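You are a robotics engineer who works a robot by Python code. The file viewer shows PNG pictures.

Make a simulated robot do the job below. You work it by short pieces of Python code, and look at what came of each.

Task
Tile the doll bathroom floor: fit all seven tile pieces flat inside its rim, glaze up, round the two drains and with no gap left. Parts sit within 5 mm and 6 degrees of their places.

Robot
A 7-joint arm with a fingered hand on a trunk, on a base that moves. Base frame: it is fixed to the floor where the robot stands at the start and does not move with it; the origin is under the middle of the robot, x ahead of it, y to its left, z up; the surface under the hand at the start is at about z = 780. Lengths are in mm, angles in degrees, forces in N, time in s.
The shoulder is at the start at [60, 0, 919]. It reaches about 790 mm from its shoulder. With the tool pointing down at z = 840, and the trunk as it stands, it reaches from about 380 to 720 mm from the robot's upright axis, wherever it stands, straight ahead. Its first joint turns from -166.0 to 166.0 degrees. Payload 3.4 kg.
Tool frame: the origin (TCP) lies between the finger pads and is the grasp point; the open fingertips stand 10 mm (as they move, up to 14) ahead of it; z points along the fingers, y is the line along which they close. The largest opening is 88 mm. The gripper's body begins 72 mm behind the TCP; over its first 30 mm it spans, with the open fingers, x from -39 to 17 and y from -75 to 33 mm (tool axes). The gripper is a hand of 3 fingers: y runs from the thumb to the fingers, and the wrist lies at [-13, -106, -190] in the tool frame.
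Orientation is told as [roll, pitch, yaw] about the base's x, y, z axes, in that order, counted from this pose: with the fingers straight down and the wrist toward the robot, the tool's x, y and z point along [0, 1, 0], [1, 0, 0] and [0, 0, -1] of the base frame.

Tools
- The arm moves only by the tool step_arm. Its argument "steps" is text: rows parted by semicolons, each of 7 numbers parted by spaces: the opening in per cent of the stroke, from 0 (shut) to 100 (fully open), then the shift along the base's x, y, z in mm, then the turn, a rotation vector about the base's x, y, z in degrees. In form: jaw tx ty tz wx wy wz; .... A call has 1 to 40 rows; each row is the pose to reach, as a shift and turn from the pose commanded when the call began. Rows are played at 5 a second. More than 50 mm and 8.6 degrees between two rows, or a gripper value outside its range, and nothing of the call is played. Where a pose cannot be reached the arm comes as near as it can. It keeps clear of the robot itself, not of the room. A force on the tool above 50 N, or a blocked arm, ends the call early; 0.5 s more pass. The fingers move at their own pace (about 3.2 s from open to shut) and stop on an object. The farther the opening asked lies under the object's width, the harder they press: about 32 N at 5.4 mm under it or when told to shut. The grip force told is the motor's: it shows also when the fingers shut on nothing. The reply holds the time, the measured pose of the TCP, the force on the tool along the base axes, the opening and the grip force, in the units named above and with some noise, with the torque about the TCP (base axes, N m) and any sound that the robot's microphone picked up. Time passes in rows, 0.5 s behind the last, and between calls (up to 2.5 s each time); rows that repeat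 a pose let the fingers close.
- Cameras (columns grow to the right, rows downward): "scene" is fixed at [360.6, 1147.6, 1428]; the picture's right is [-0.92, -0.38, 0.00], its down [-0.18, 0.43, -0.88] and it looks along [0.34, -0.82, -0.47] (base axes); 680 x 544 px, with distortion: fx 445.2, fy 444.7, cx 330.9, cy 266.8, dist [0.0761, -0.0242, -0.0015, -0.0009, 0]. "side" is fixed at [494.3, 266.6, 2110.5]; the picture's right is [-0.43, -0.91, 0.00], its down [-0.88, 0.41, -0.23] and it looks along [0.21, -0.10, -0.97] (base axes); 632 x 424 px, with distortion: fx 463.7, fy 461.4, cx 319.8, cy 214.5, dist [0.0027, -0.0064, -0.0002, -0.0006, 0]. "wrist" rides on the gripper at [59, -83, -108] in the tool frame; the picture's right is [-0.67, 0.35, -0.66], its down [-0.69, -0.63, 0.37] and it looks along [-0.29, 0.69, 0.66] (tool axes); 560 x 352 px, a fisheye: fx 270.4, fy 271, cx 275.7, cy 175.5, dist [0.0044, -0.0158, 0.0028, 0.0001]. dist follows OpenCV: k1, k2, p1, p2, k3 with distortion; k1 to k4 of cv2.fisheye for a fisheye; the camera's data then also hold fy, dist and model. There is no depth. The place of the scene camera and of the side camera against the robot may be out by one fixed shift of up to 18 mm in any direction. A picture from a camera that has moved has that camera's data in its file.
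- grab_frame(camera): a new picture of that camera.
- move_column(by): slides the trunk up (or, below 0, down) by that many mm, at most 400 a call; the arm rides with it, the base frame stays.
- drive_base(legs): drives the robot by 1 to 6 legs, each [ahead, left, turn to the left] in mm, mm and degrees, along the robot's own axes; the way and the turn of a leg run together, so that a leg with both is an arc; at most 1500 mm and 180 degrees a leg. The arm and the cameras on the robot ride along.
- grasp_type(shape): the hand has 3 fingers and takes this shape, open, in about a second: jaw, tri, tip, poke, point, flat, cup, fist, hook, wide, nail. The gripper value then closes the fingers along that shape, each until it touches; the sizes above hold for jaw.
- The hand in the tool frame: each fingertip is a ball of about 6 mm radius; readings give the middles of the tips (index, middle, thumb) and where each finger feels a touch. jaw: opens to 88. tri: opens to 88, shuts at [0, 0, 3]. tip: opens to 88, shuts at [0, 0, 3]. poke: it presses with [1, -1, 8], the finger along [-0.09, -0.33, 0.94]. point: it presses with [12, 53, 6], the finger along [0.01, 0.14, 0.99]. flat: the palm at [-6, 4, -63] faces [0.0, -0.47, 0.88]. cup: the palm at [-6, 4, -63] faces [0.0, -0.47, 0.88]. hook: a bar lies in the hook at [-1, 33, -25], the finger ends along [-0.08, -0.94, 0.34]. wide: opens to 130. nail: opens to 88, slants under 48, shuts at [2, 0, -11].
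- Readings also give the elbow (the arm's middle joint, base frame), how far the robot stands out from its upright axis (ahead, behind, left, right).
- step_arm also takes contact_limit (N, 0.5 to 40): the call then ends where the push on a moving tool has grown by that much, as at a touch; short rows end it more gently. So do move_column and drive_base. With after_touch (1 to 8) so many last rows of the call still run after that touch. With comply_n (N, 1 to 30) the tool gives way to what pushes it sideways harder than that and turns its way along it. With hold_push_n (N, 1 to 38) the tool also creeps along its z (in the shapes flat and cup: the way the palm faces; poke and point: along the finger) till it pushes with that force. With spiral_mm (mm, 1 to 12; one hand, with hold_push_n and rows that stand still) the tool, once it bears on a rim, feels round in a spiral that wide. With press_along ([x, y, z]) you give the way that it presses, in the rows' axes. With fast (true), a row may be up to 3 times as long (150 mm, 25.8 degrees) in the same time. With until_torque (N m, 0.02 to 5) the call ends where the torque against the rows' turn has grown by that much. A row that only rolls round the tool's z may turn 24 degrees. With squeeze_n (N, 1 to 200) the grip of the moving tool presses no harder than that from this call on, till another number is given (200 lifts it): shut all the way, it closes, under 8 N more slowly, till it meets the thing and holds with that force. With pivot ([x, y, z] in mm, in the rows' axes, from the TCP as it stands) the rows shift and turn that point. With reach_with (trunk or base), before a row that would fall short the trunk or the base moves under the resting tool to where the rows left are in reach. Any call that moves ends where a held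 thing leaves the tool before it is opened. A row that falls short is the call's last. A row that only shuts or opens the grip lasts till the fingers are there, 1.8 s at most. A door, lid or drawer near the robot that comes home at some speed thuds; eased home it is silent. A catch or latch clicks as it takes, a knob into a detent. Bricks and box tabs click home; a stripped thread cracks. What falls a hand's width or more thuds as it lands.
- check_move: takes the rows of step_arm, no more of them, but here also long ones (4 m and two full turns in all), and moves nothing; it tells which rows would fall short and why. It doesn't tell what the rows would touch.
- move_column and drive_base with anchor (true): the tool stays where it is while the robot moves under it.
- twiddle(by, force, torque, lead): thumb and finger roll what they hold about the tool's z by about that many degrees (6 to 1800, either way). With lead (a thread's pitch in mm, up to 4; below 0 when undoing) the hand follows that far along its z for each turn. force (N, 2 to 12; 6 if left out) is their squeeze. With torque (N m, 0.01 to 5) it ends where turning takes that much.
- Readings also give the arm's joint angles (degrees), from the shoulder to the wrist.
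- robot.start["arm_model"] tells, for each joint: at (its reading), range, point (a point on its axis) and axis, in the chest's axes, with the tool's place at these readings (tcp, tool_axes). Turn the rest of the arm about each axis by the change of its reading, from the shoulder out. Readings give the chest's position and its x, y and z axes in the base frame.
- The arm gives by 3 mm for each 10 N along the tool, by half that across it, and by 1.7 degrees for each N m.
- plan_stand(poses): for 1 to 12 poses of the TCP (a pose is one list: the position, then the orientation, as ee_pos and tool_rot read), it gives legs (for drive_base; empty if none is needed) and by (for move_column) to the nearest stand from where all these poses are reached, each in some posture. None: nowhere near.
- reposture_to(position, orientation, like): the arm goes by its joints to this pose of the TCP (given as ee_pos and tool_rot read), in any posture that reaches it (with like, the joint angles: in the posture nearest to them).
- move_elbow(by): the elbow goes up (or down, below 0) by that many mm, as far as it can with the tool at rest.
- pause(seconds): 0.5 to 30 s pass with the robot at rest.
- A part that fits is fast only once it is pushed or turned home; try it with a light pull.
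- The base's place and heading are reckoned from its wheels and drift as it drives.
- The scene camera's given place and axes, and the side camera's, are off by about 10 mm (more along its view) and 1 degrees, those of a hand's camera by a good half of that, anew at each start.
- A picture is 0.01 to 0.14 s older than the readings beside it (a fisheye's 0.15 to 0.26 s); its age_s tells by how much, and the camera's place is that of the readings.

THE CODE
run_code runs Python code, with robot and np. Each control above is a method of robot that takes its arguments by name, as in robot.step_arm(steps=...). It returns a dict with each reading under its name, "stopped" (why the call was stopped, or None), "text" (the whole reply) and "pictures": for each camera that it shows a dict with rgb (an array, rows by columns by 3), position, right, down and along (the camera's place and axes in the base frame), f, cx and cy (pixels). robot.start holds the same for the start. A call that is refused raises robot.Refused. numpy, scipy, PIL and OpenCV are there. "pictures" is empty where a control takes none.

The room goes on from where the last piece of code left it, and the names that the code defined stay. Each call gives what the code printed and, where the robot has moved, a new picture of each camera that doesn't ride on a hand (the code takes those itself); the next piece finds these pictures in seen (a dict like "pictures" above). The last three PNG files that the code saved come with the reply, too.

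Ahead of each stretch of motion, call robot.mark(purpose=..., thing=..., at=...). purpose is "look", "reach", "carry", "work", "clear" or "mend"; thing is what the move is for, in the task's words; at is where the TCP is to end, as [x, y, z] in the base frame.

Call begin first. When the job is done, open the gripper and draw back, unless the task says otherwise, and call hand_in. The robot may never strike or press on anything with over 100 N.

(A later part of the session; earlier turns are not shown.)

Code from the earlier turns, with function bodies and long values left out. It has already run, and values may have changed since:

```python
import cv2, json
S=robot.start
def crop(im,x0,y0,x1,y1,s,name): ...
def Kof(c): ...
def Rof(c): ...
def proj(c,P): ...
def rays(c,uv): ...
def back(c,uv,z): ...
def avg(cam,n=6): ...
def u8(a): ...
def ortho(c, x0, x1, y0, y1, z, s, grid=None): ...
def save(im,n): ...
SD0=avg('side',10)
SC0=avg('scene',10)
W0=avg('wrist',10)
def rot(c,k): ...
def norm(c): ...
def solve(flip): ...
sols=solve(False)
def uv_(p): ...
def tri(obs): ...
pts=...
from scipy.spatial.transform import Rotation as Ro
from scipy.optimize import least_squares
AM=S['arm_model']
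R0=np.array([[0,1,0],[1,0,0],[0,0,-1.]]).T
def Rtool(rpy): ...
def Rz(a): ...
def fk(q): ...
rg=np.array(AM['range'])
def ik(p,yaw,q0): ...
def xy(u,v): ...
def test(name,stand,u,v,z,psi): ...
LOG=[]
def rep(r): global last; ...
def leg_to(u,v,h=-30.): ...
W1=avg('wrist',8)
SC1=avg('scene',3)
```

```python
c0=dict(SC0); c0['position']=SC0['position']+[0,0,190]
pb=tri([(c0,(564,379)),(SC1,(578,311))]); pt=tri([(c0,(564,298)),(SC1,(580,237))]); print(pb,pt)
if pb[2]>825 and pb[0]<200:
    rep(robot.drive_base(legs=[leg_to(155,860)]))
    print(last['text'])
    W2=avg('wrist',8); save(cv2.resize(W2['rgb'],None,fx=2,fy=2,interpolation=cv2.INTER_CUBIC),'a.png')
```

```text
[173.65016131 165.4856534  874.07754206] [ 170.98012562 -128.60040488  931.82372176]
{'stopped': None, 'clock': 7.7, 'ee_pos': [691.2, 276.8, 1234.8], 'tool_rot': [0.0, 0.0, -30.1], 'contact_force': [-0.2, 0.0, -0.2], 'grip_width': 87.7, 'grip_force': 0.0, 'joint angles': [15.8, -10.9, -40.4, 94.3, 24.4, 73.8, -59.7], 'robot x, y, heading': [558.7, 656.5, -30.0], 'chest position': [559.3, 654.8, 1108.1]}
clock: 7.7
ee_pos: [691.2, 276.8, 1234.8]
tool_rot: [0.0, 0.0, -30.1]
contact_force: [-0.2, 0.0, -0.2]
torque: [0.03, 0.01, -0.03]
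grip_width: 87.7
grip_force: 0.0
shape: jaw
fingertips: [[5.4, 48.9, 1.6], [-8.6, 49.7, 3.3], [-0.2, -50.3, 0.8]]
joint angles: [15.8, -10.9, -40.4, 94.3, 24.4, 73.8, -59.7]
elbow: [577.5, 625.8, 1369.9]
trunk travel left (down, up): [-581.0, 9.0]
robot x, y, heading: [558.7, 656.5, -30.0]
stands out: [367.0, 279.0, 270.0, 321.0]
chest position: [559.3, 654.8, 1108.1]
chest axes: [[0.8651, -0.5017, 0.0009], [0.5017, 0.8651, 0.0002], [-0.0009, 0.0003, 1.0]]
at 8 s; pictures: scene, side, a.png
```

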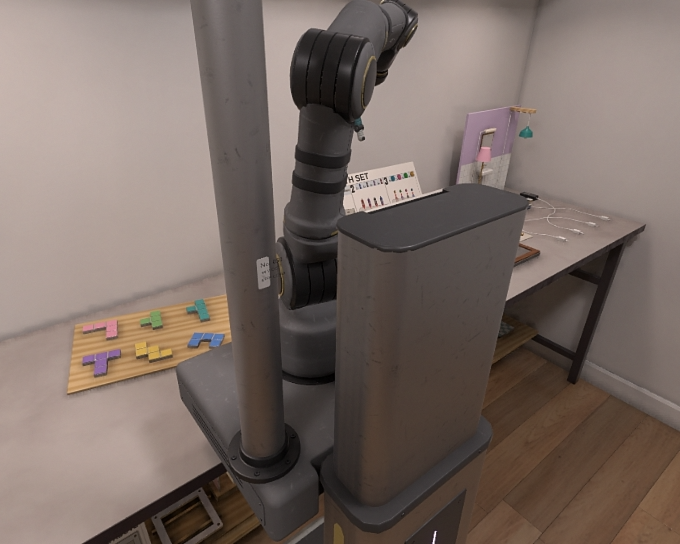

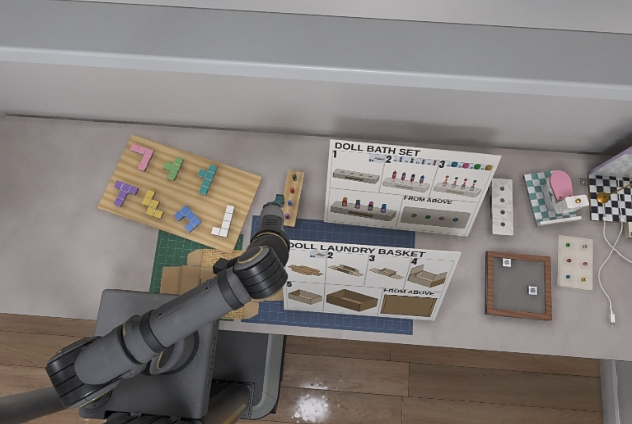

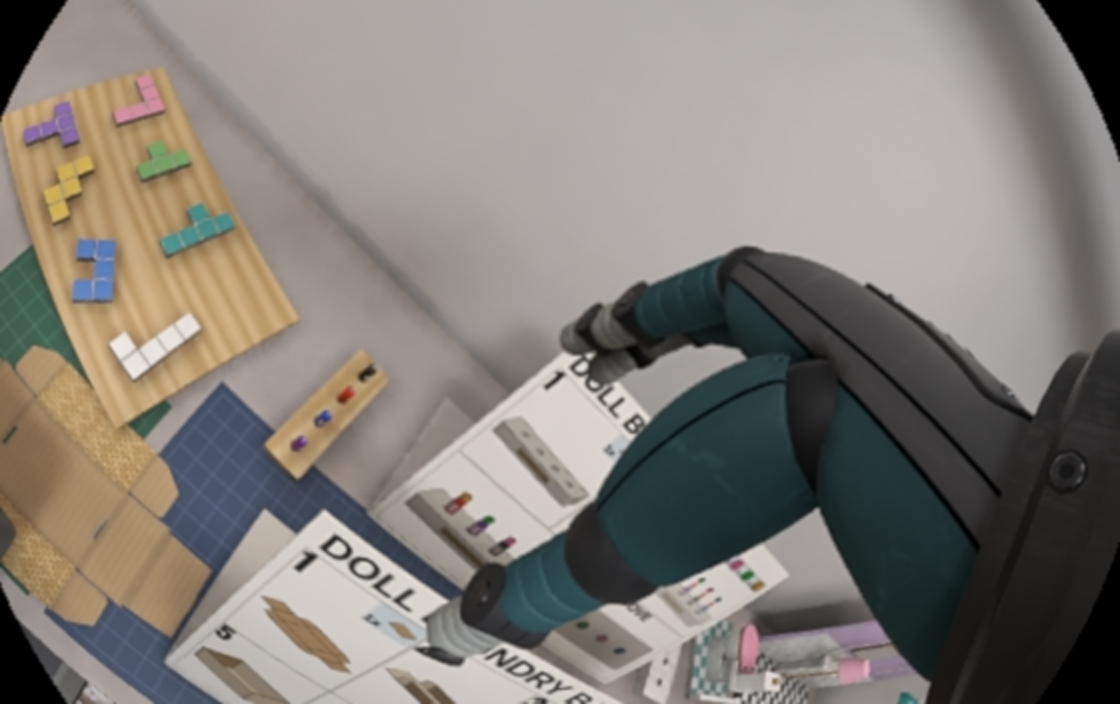

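```python
save(ortho(W2,750,1300,200,750,793,2,50),'a.png')
from scipy.interpolate import PchipInterpolator
def cur(): return np.r_[last['ee_pos'],last['tool_rot'][2]]
def wrap(a): return (a+180)%360-180
JAW=100.
def rows_to(way,jaw=None,start=None,vmax=45.,wmax=8.,hold=0,jaw_by=0.8):
    # way: list of (x,y,z,yaw) ; smooth path with eased ends
    s0=np.array(CMD if start is None else start,float)
    P=np.vstack([s0]+[np.array(w,float) for w in way])
    D=np.diff(P,axis=0); L=np.maximum(np.linalg.norm(D[:,:3],axis=1)/vmax,np.abs(D[:,3])/wmax)+1e-6
    t=np.r_[0,np.cumsum(L)]; sp=PchipInterpolator(t,P)
    tt=np.linspace(0,t[-1],600); Q=sp(tt); d=np.diff(Q,axis=0)
    c=np.r_[0,np.cumsum(np.maximum(np.linalg.norm(d[:,:3],axis=1)/vmax,np.abs(d[:,3])/wmax)+1e-9)]
    n=1
    while True:
        i=np.arange(n); w=np.minimum(1,np.minimum((i+1)/2.,(n-i)/2.5)) if n>1 else np.array([.5])
        if w.sum()>=c[-1]: break
        n+=1
    s=np.cumsum(w)/w.sum(); R=sp(np.interp(s*c[-1],c,tt))-s0
    j1=JAW if jaw is None else jaw
    js=JAW+(j1-JAW)*np.minimum(1,(np.arange(n)+1)/max(1,n*jaw_by))
    rows=['%.1f %.2f %.2f %.2f 0 0 %.2f'%(j,*r) for j,r in zip(js,R)]
    rows+=rows[-1:]*hold
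    return '; '.join(rows),P[-1],j1
def go(way,jaw=None,vmax=45.,wmax=8.,hold=0,jaw_by=0.8,**kw):
    global CMD,JAW
    st,end,j=rows_to(way,jaw,None,vmax,wmax,hold,jaw_by)
    r=rep(robot.step_arm(steps=st,**kw)); JAW=j
    if r['stopped'] is None: CMD=end
    else:
        c=cur(); c[3]=end[3]+wrap(c[3]-end[3]); CMD=c
    print('cmd',CMD.round(2)); return r
def chk(way,**k):
    st,_,_=rows_to(way,**k); print(st.count(';')+1,'rows:',robot.check_move(steps=st)['text'])
def sync():
    global CMD
    c=cur(); CMD=c
sync()
chk([(1040,470,985,22),(1158,543,880,45),(1158,543,795,45)])
```

```text
18 rows: every row is in reach
fingertips at the last pose, as now bent (base frame): [[1191.0, 581.0, 793.0], [1201.0, 572.0, 792.0], [1124.0, 507.0, 794.0]]
at 8 s; pictures: scene, side, a.png
```

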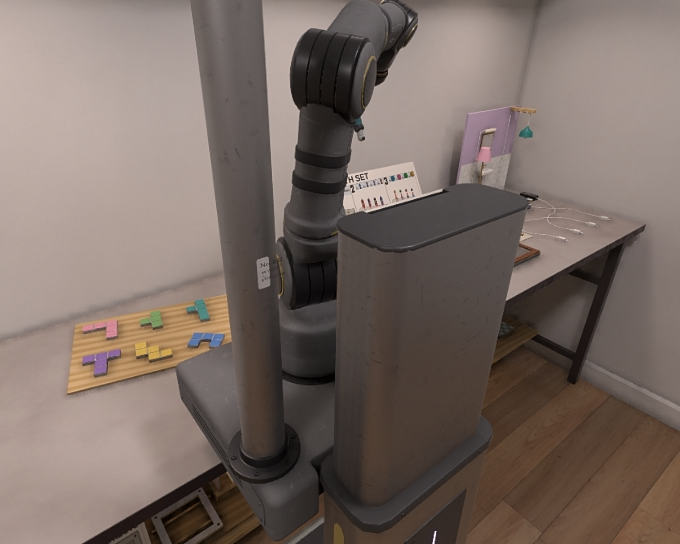

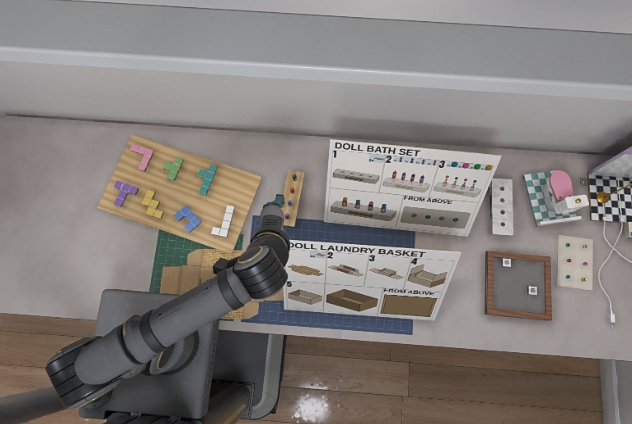

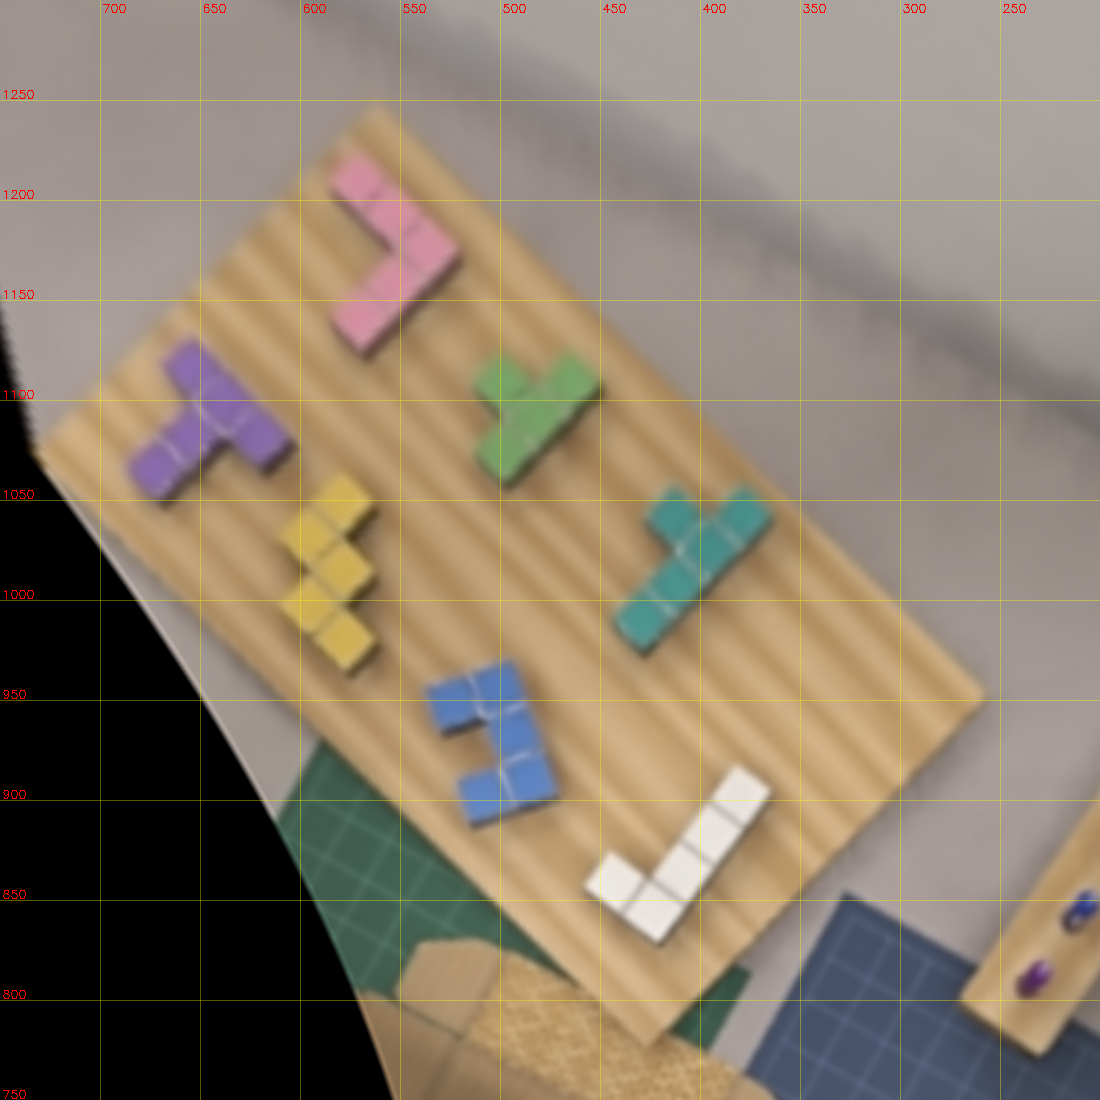

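```python
go([(900,400,1080,-10),(1080,510,890,15)],jaw=52)
W3=avg('wrist',8)
def big(c,s=2.5): return cv2.resize(np.asarray(c['rgb'],np.float32),None,fx=s,fy=s,interpolation=cv2.INTER_CUBIC)
save(big(W3),'a.png'); save(ortho(W3,950,1300,350,750,793,3,50),'b.png')
print(last['fingertips'],last['elbow'])
def camtool(c,r):
    R=Rtool(r['tool_rot']); return R.T@(c['position']-r['ee_pos']),Rof(c)@R
for c,r in ((W0,S),(W1,LOG[0]),(W2,LOG[1]),(W3,LOG[2])): print(camtool(c,r)[0].round(2),camtool(c,r)[1].round(4).tolist())
```

```text
{'stopped': None, 'clock': 12.0, 'ee_pos': [1081.6, 509.7, 890.1], 'tool_rot': [-0.3, -0.1, 14.7], 'contact_force': [0.5, 0.2, -0.4], 'grip_width': 45.6, 'grip_force': 0.0, 'joint angles': [-7.1, 35.6, 0.5, 105.6, 70.9, 22.4, -101.0], 'robot x, y, heading': [558.5, 656.4, -30.0], 'chest position': [560.2, 654.6, 1107.8]}
cmd [1080.  510.  890.   15.]
[[5.4, 29.1, 2.9], [-8.8, 29.3, 2.8], [-0.6, -29.6, 3.3]] [779.0, 554.0, 1299.8]
[  59.9  -82.3 -106.1] [[-0.6699, 0.3465, -0.6566], [-0.685, -0.6298, 0.3664], [-0.2865, 0.6953, 0.6592]]
[  58.8   -82.81 -109.04] [[-0.6687, 0.3484, -0.6568], [-0.686, -0.6298, 0.3643], [-0.2867, 0.6942, 0.6601]]
[  58.35  -83.18 -107.9 ] [[-0.6692, 0.3468, -0.6573], [-0.6857, -0.629, 0.3663], [-0.2864, 0.6958, 0.6587]]
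[  58.44  -82.86 -107.15] [[-0.6716, 0.3464, -0.6551], [-0.6839, -0.6302, 0.3678], [-0.2853, 0.695, 0.66]]
at 12 s; pictures: scene, side, a.png, b.png
```

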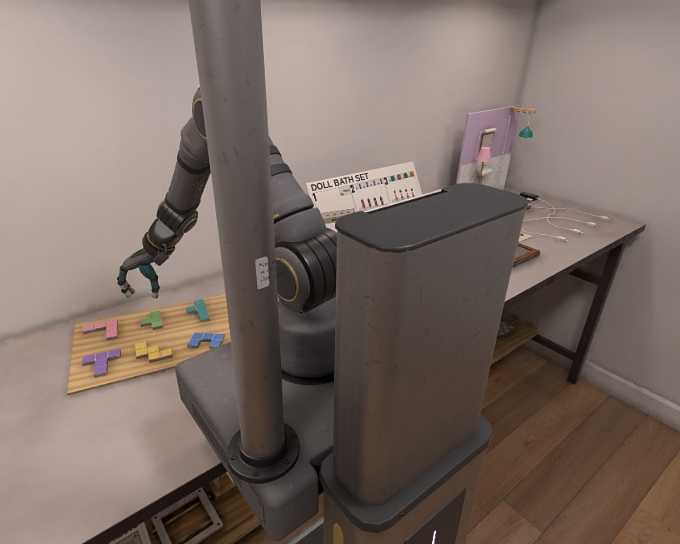

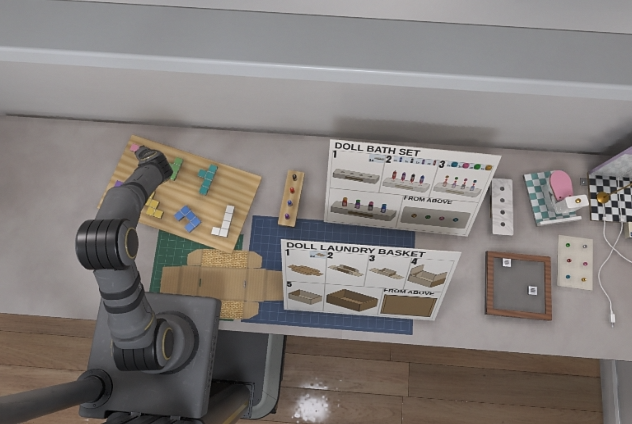

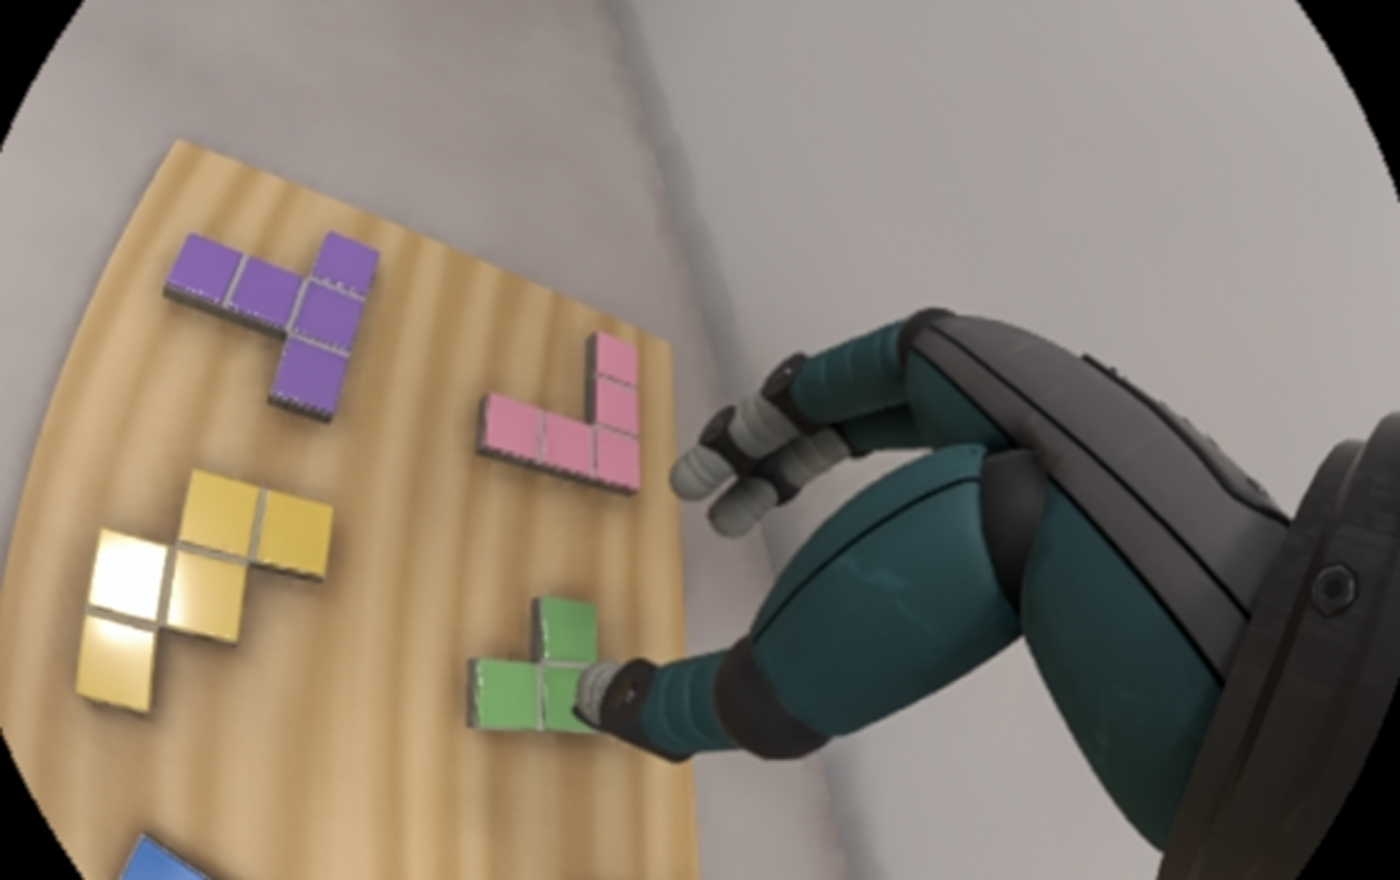

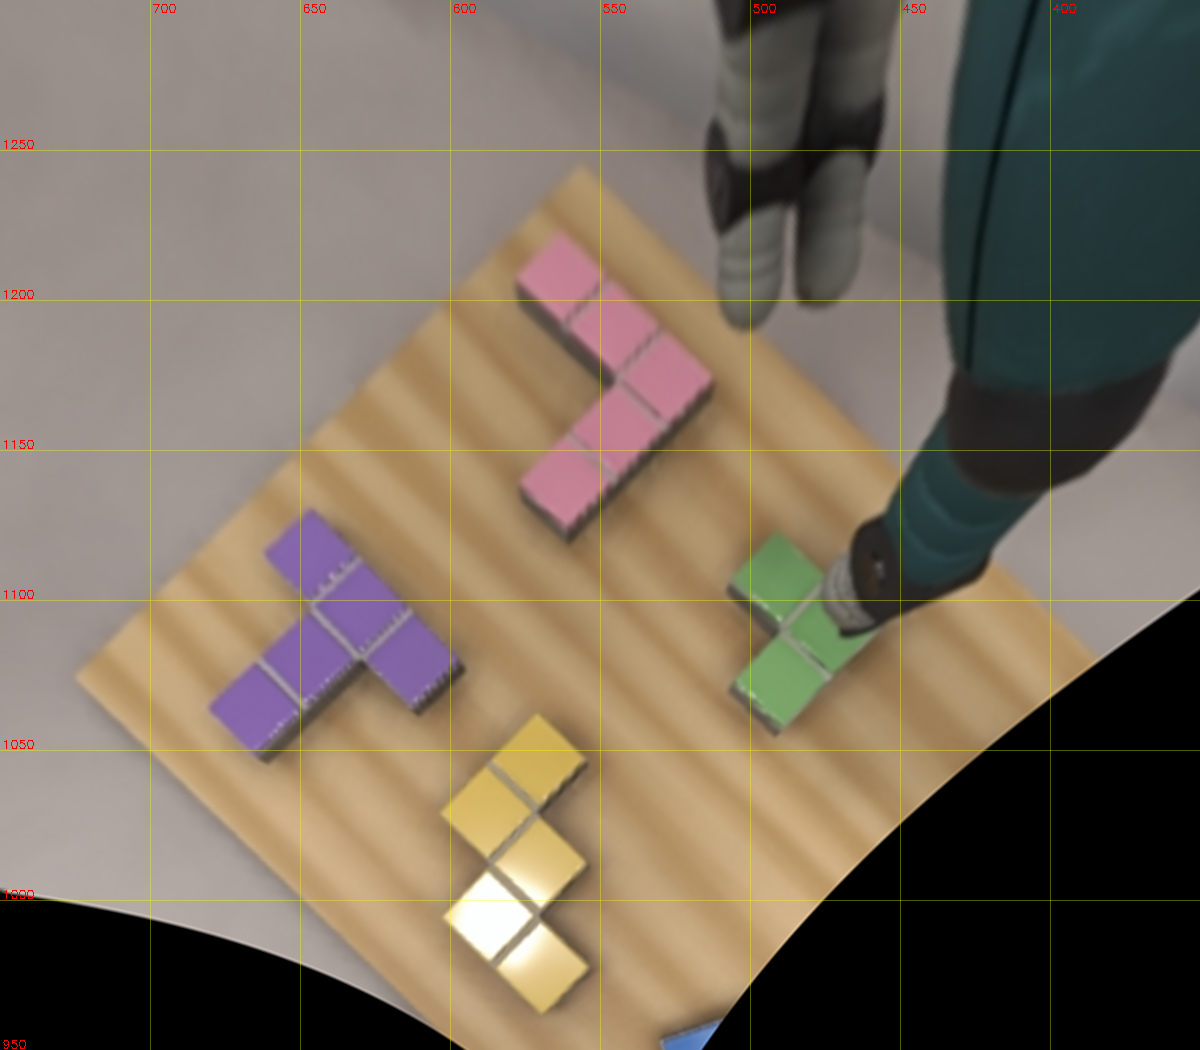

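```python
go([(1152,548,828,46)],jaw=46)
W4=avg('wrist',8)
save(big(W4),'a.png'); save(ortho(W4,1090,1240,490,640,793,7,10),'b.png')
crop(u8(W4['rgb']),150,100,330,290,6,'c.png')
print(last['fingertips'],last['elbow'])
print(camtool(W4,last))
for c in (W0,W1,W2,W3,W4): print(c['position'])
```

```text
{'stopped': None, 'clock': 13.8, 'ee_pos': [1155.5, 547.6, 829.2], 'tool_rot': [0.2, 0.2, 46.0], 'contact_force': [0.4, 0.6, 0.0], 'grip_width': 40.7, 'grip_force': 0.0, 'joint angles': [-12.0, 63.2, -1.1, 67.4, 52.1, 44.9, -101.1], 'robot x, y, heading': [558.5, 656.4, -30.0], 'chest position': [560.4, 654.7, 1107.8]}
cmd [1152.  548.  828.   46.]
[[5.1, 25.4, 3.4], [-9.1, 26.4, 2.8], [-0.3, -26.9, 4.0]] [844.7, 547.5, 1195.0]
(array([  57.83221426,  -83.52570711, -105.70785801]), array([[-0.67190536,  0.34614078, -0.65486161],
       [-0.6833981 , -0.63063352,  0.36762031],
       [-0.2856769 ,  0.69453833,  0.66028646]]))
[ 221.9 -199.7 1151.5]
[ 221.2 -200.7 1342.3]
[ 648.5  369.  1342.7]
[986.3 545.7 996.8]
[1056.4  527.7  935.4]
at 14 s; pictures: scene, side, a.png, b.png, c.png
```

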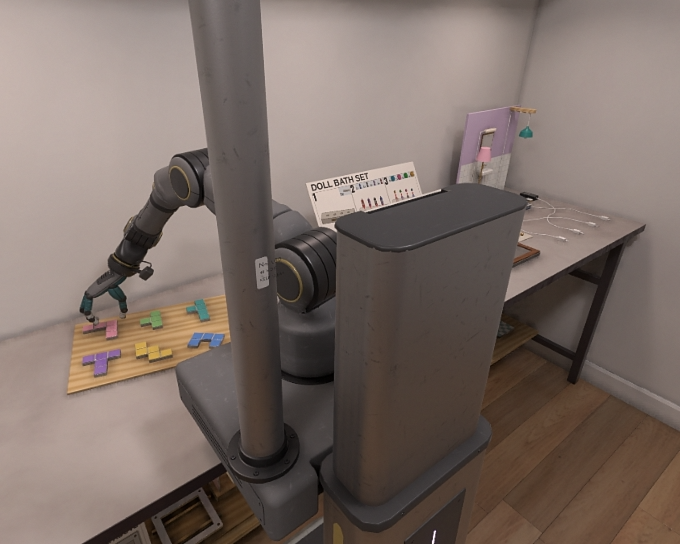

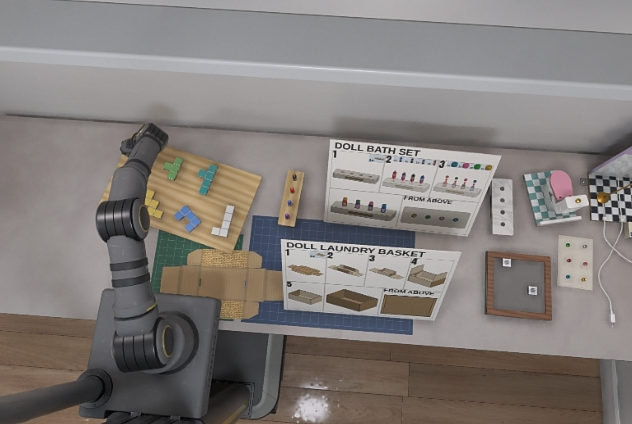

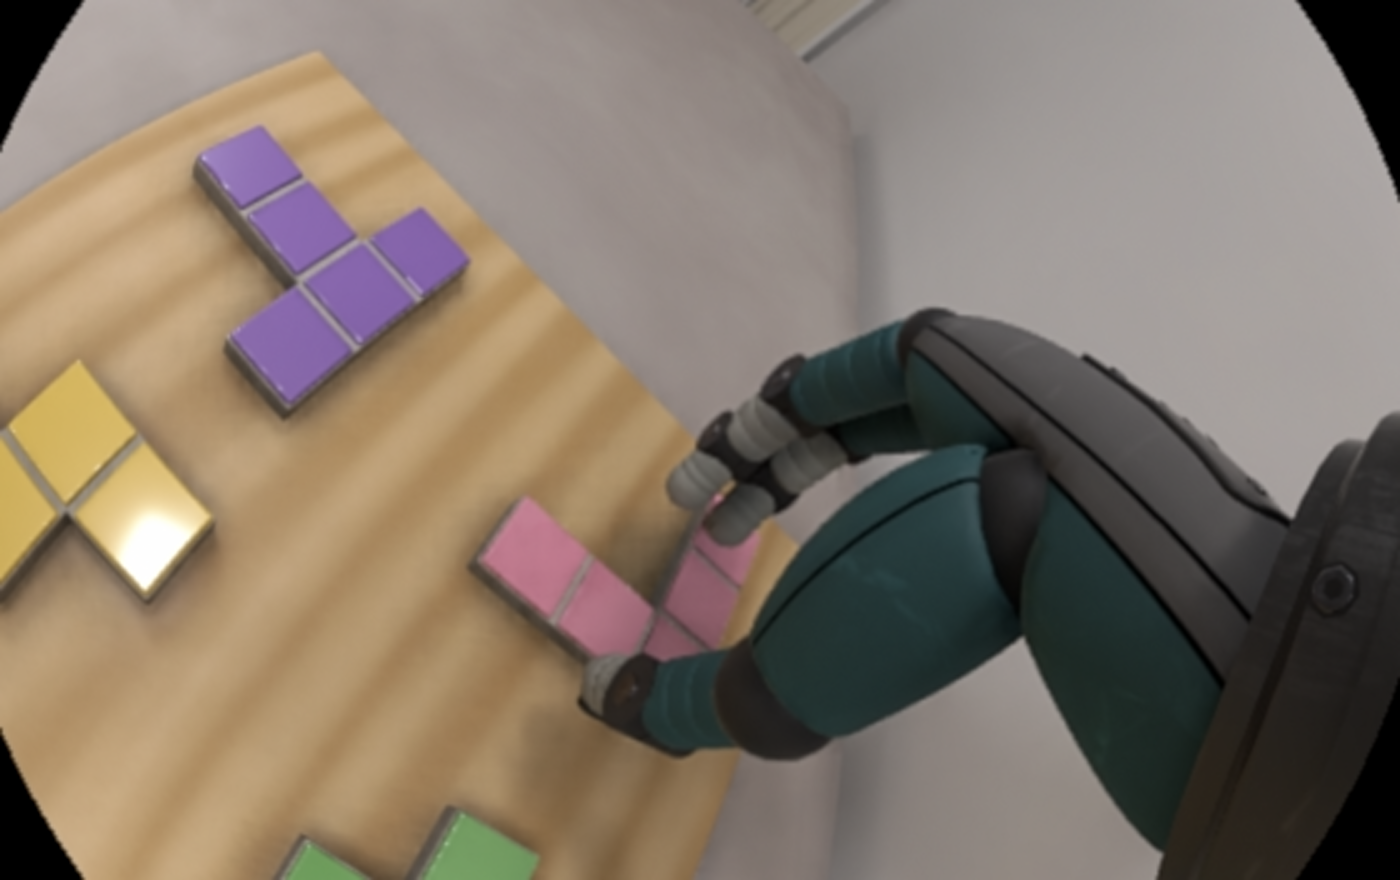

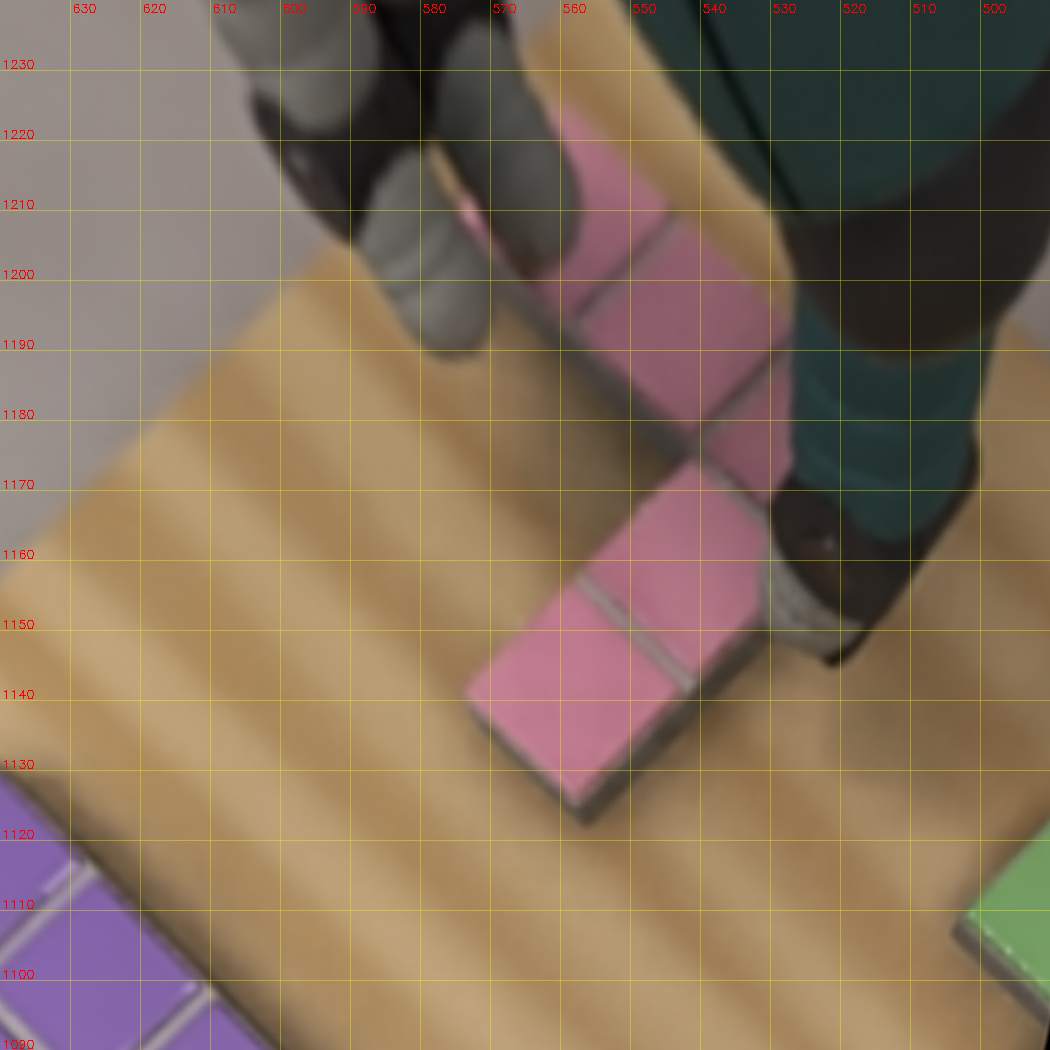

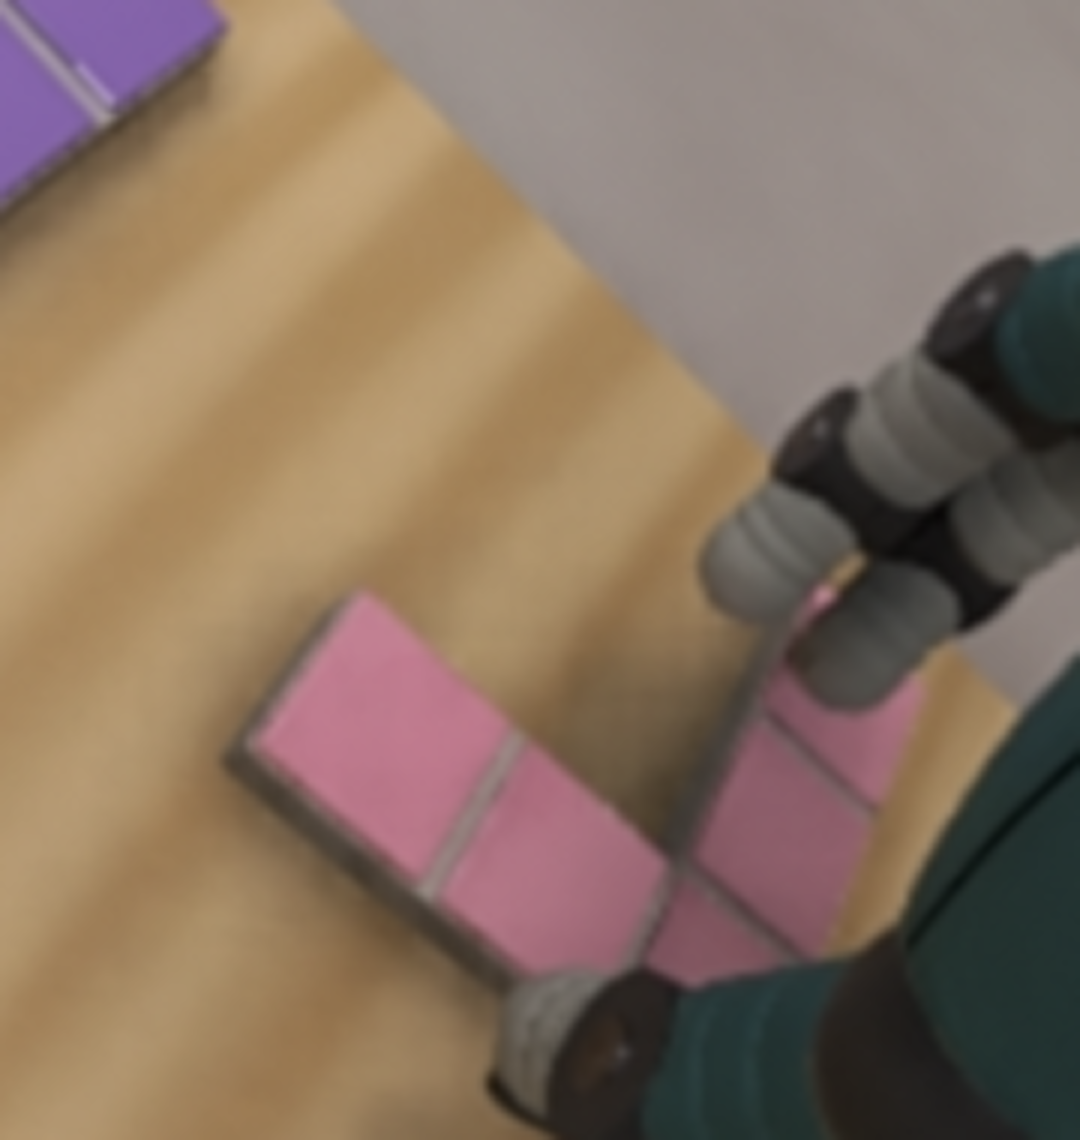

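```python
from scipy.ndimage import map_coordinates, gaussian_filter1d
SOL={n:p[2] for n,p in sols[0].items()}; KROT={n:p[1] for n,p in sols[0].items()}
# tile model in floor-frame axes: X = up (2.5-r), Y = left (2.5-c), units of pitch, origin at tile centroid
CEN={n:np.mean([(2.5-r,2.5-c) for r,c in SOL[n]],0) for n in SOL}
CELL={n:np.array([(2.5-r,2.5-c) for r,c in SOL[n]])-CEN[n] for n in SOL}
COL={'pink':(195,125,148),'purple':(128,92,168),'green':(118,160,100),'teal':(70,145,138),'blue':(85,125,190),'yellow':(210,175,85),'white':(230,228,225)}
def sigw(n):
    c=np.array(COL[n],float)
    if n=='white': return np.array([0,0.3,0.7])
    c=c-c.mean(); return c/np.linalg.norm(c)
CT=np.array([58.7,-83,-107.5]); 
def orth(R): U,_,V=np.linalg.svd(R); return U@V
CR=orth(np.array([[-0.6702,0.3468,-0.6562],[-0.6848,-0.6299,0.3665],[-0.2861,0.695,0.6597]]))
def toolcam(c,ct=None,cr=None):
    d=dict(c); d['position']=CT if ct is None else ct; R=CR if cr is None else cr; d['right'],d['down'],d['along']=R; return d
def handmask(c,tips):
    m=np.zeros((352,560),np.uint8); t=proj(toolcam(c),tips).round().astype(int)
    def L(a,b,r): cv2.line(m,tuple(map(int,a)),tuple(map(int,b)),1,2*r)
    L(t[0],(312,155),16);L((312,155),(375,135),18);L(t[1],(335,175),16);L((335,175),(380,165),16)
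    L(t[2],(290,278),21);L((305,275),(320,270),33);L((345,240),(400,200),52); m[:,385:]=1
    yy,xx=np.mgrid[:352,:560]; m[np.hypot(xx-276,yy-175.5)>292]=1; m[:5]=1;m[-5:]=1;m[:,:5]=1
    return m
def tile_pts(n,k=5):
    # returns cell centre (pitch units), outward normal, offset along the edge (mm)
    C=[];N=[];T=[]
    for c in CELL[n]:
        for nn in ((1,0),(-1,0),(0,1),(0,-1)):
            for s in np.linspace(-8,8,k): C.append(c);N.append(nn);T.append((-nn[1]*s,nn[0]*s))
    return np.array(C),np.array(N,float),np.array(T)
def measure(c,P,Nw,Tw,w,rng,mask=None,thr=3.,sign=-1):
    uv=proj(c,P); t=proj(c,P+Tw*.5)-uv; t/=np.linalg.norm(t,axis=1)[:,None]
    nn=np.c_[-t[:,1],t[:,0]]; sg=np.sign(((proj(c,P+Nw*.5)-uv)*nn).sum(1)); nn*=sg[:,None]
    img=np.asarray(c['rgb'],float)@w
    s=np.arange(-rng-1,rng+1.01,.25)
    pr=0
    for o in (-1.5,0,1.5):
        q=uv[:,None]+nn[:,None]*s[None,:,None]+t[:,None]*o
        pr=pr+map_coordinates(img,[q[...,1],q[...,0]],order=3,mode='nearest')/3
    g=gaussian_filter1d(pr,1.6,axis=1,order=1)*4
    g=np.abs(g) if sign==0 else g*sign
    i=np.argmax(g[:,4:-4],1)+4; j=np.arange(len(i)); a,b,d=g[j,i-1],g[j,i],g[j,i+1]
    ok=(b>=a)&(b>=d)&(b>thr); off=s[i]+.25*.5*(a-d)/np.minimum(a-2*b+d,-1e-9)*ok
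    m=uv+nn*off[:,None]; H,W=img.shape
    ok&=(m[:,0]>2)&(m[:,0]<W-3)&(m[:,1]>2)&(m[:,1]<H-3)
    if mask is not None:
        mi=np.clip(m.round().astype(int),0,[W-1,H-1]); ok&=mask[mi[:,1],mi[:,0]]==0
    return m,nn,ok
def p3(a): return np.c_[a,np.zeros(len(a))]
def corr(c,he,dv=np.zeros(6)):
    # he: camera shift (tool axes) + rotvec (tool axes, deg); dv: world shift + rotvec about the camera
    R=orth(Rof(c)); Rt=R.T@CR
    d=dict(c); d['position']=c['position']+Rt@he[:3]+dv[:3]
    Rn=Ro.from_rotvec(dv[3:],degrees=True).as_matrix()@Rt@Ro.from_rotvec(he[3:],degrees=True).as_matrix()@CR.T
    d['right'],d['down'],d['along']=Rn.T; return d
def draw(c,obs,name,box=None,s=3,lines=()):
    x0,y0,x1,y1=box or (0,0,400,352)
    im=cv2.resize(u8(c['rgb'])[y0:y1,x0:x1],None,fx=s,fy=s,interpolation=cv2.INTER_CUBIC).copy()
    f=lambda q:((np.asarray(q)-[x0,y0]+.5)*s-.5)
    for q in obs: cv2.circle(im,tuple(map(int,(f(q)*8).round())),10,(255,0,0),-1,cv2.LINE_AA,3)
    for l,col in lines: cv2.polylines(im,[(f(l)*8).round().astype(np.int32)],False,col,1,cv2.LINE_AA,3)
    save(im,name)
PITCH=24.;HA=11.
def tile_world(n,pose,pitch=None,a=None,z=None,k=5):
    C,N,T=tile_pts(n,k); R=Rz(pose[2])
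    P=p3(C*(pitch or PITCH)+N*(a or HA)+T)@R.T+[pose[0],pose[1],z]
    return P,p3(N)@R.T,p3(np.c_[-N[:,1],N[:,0]])@R.T
def fit_tile(c,n,pose,z,mask,rs=(8,5,3,2)):
    pose=np.array(pose,float)
    for rng in rs:
        P,N,T=tile_world(n,pose,z=z); m,nn,ok=measure(c,P,N,T,sigw(n),rng,mask)
        if ok.sum()<15: return pose,None
        r=least_squares(lambda p:((proj(c,tile_world(n,p,z=z)[0])-m)*nn).sum(1)[ok],pose,loss='cauchy',f_scale=max(.4,rng/5)); pose=r.x
    return pose,(m,nn,ok,np.median(np.abs(r.fun)))
W2['tips']=LOG[1]['fingertips'];W3['tips']=LOG[2]['fingertips'];W4['tips']=LOG[3]['fingertips']
up0={'pink':-44,'green':-45,'teal':-44,'purple':-47,'yellow':-46,'white':-37,'blue':18}
cen0={'pink':(1174,559),'green':(1097,486),'teal':(1022,406),'purple':(1087,646),'yellow':(1014,585),'white':(871,411),'blue':(928,501)}
views=[W2,W3,W4]; shift=[(0,0),(0,-9),(2,-12)]; OBS={}
for i,c in enumerate(views):
    mk=handmask(c,c['tips']); pts=[]
    for n in SOL:
        p,o=fit_tile(c,n,[cen0[n][0]+shift[i][0],cen0[n][1]+shift[i][1],up0[n]-90*KROT[n]],793,mk,rs=(3,2,2) if i==0 else (8,5,3,2))
        if o is not None:
            print(i,n,p.round(1),o[2].sum(),round(o[3],2)); OBS[i,n]=(p,o); pts+=list(o[0][o[2]])
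    th=np.linspace(0,6.3,30); ln=[]
    for t in c['tips']:
        ln.append((proj(toolcam(c),t)+np.c_[np.cos(th),np.sin(th)]*6*270/np.linalg.norm(t-CT),(0,255,0)))
    draw(c,pts,'abc'[i]+'.png',lines=ln)
```

```text
0 teal [1020.6  405.3 -224.3] 98 0.2
0 green [1096.4  485.5 -314.1] 73 0.12
0 purple [1089.1  647.4  -45.8] 93 0.34
0 white [870.3 409.6 -36.8] 100 0.2
0 yellow [1014.8  584.8 -314.1] 100 0.18
0 pink [1175.8  556.  -223.6] 72 0.15
0 blue [ 929.2  501.8 -251.7] 100 0.44
1 green [1094.5  477.4 -314.1] 45 0.19
1 purple [1087.7  640.3  -45.8] 100 0.44
1 yellow [1012.5  577.2 -314.3] 80 0.35
1 pink [1173.1  548.3 -224.2] 99 0.3
2 purple [1089.2  637.2  -46.1] 100 0.59
2 yellow [1013.9  573.9 -314.1] 48 0.48
2 pink [1175.6  545.2 -223.8] 53 0.33
at 14 s; pictures: a.png, b.png, c.png
```

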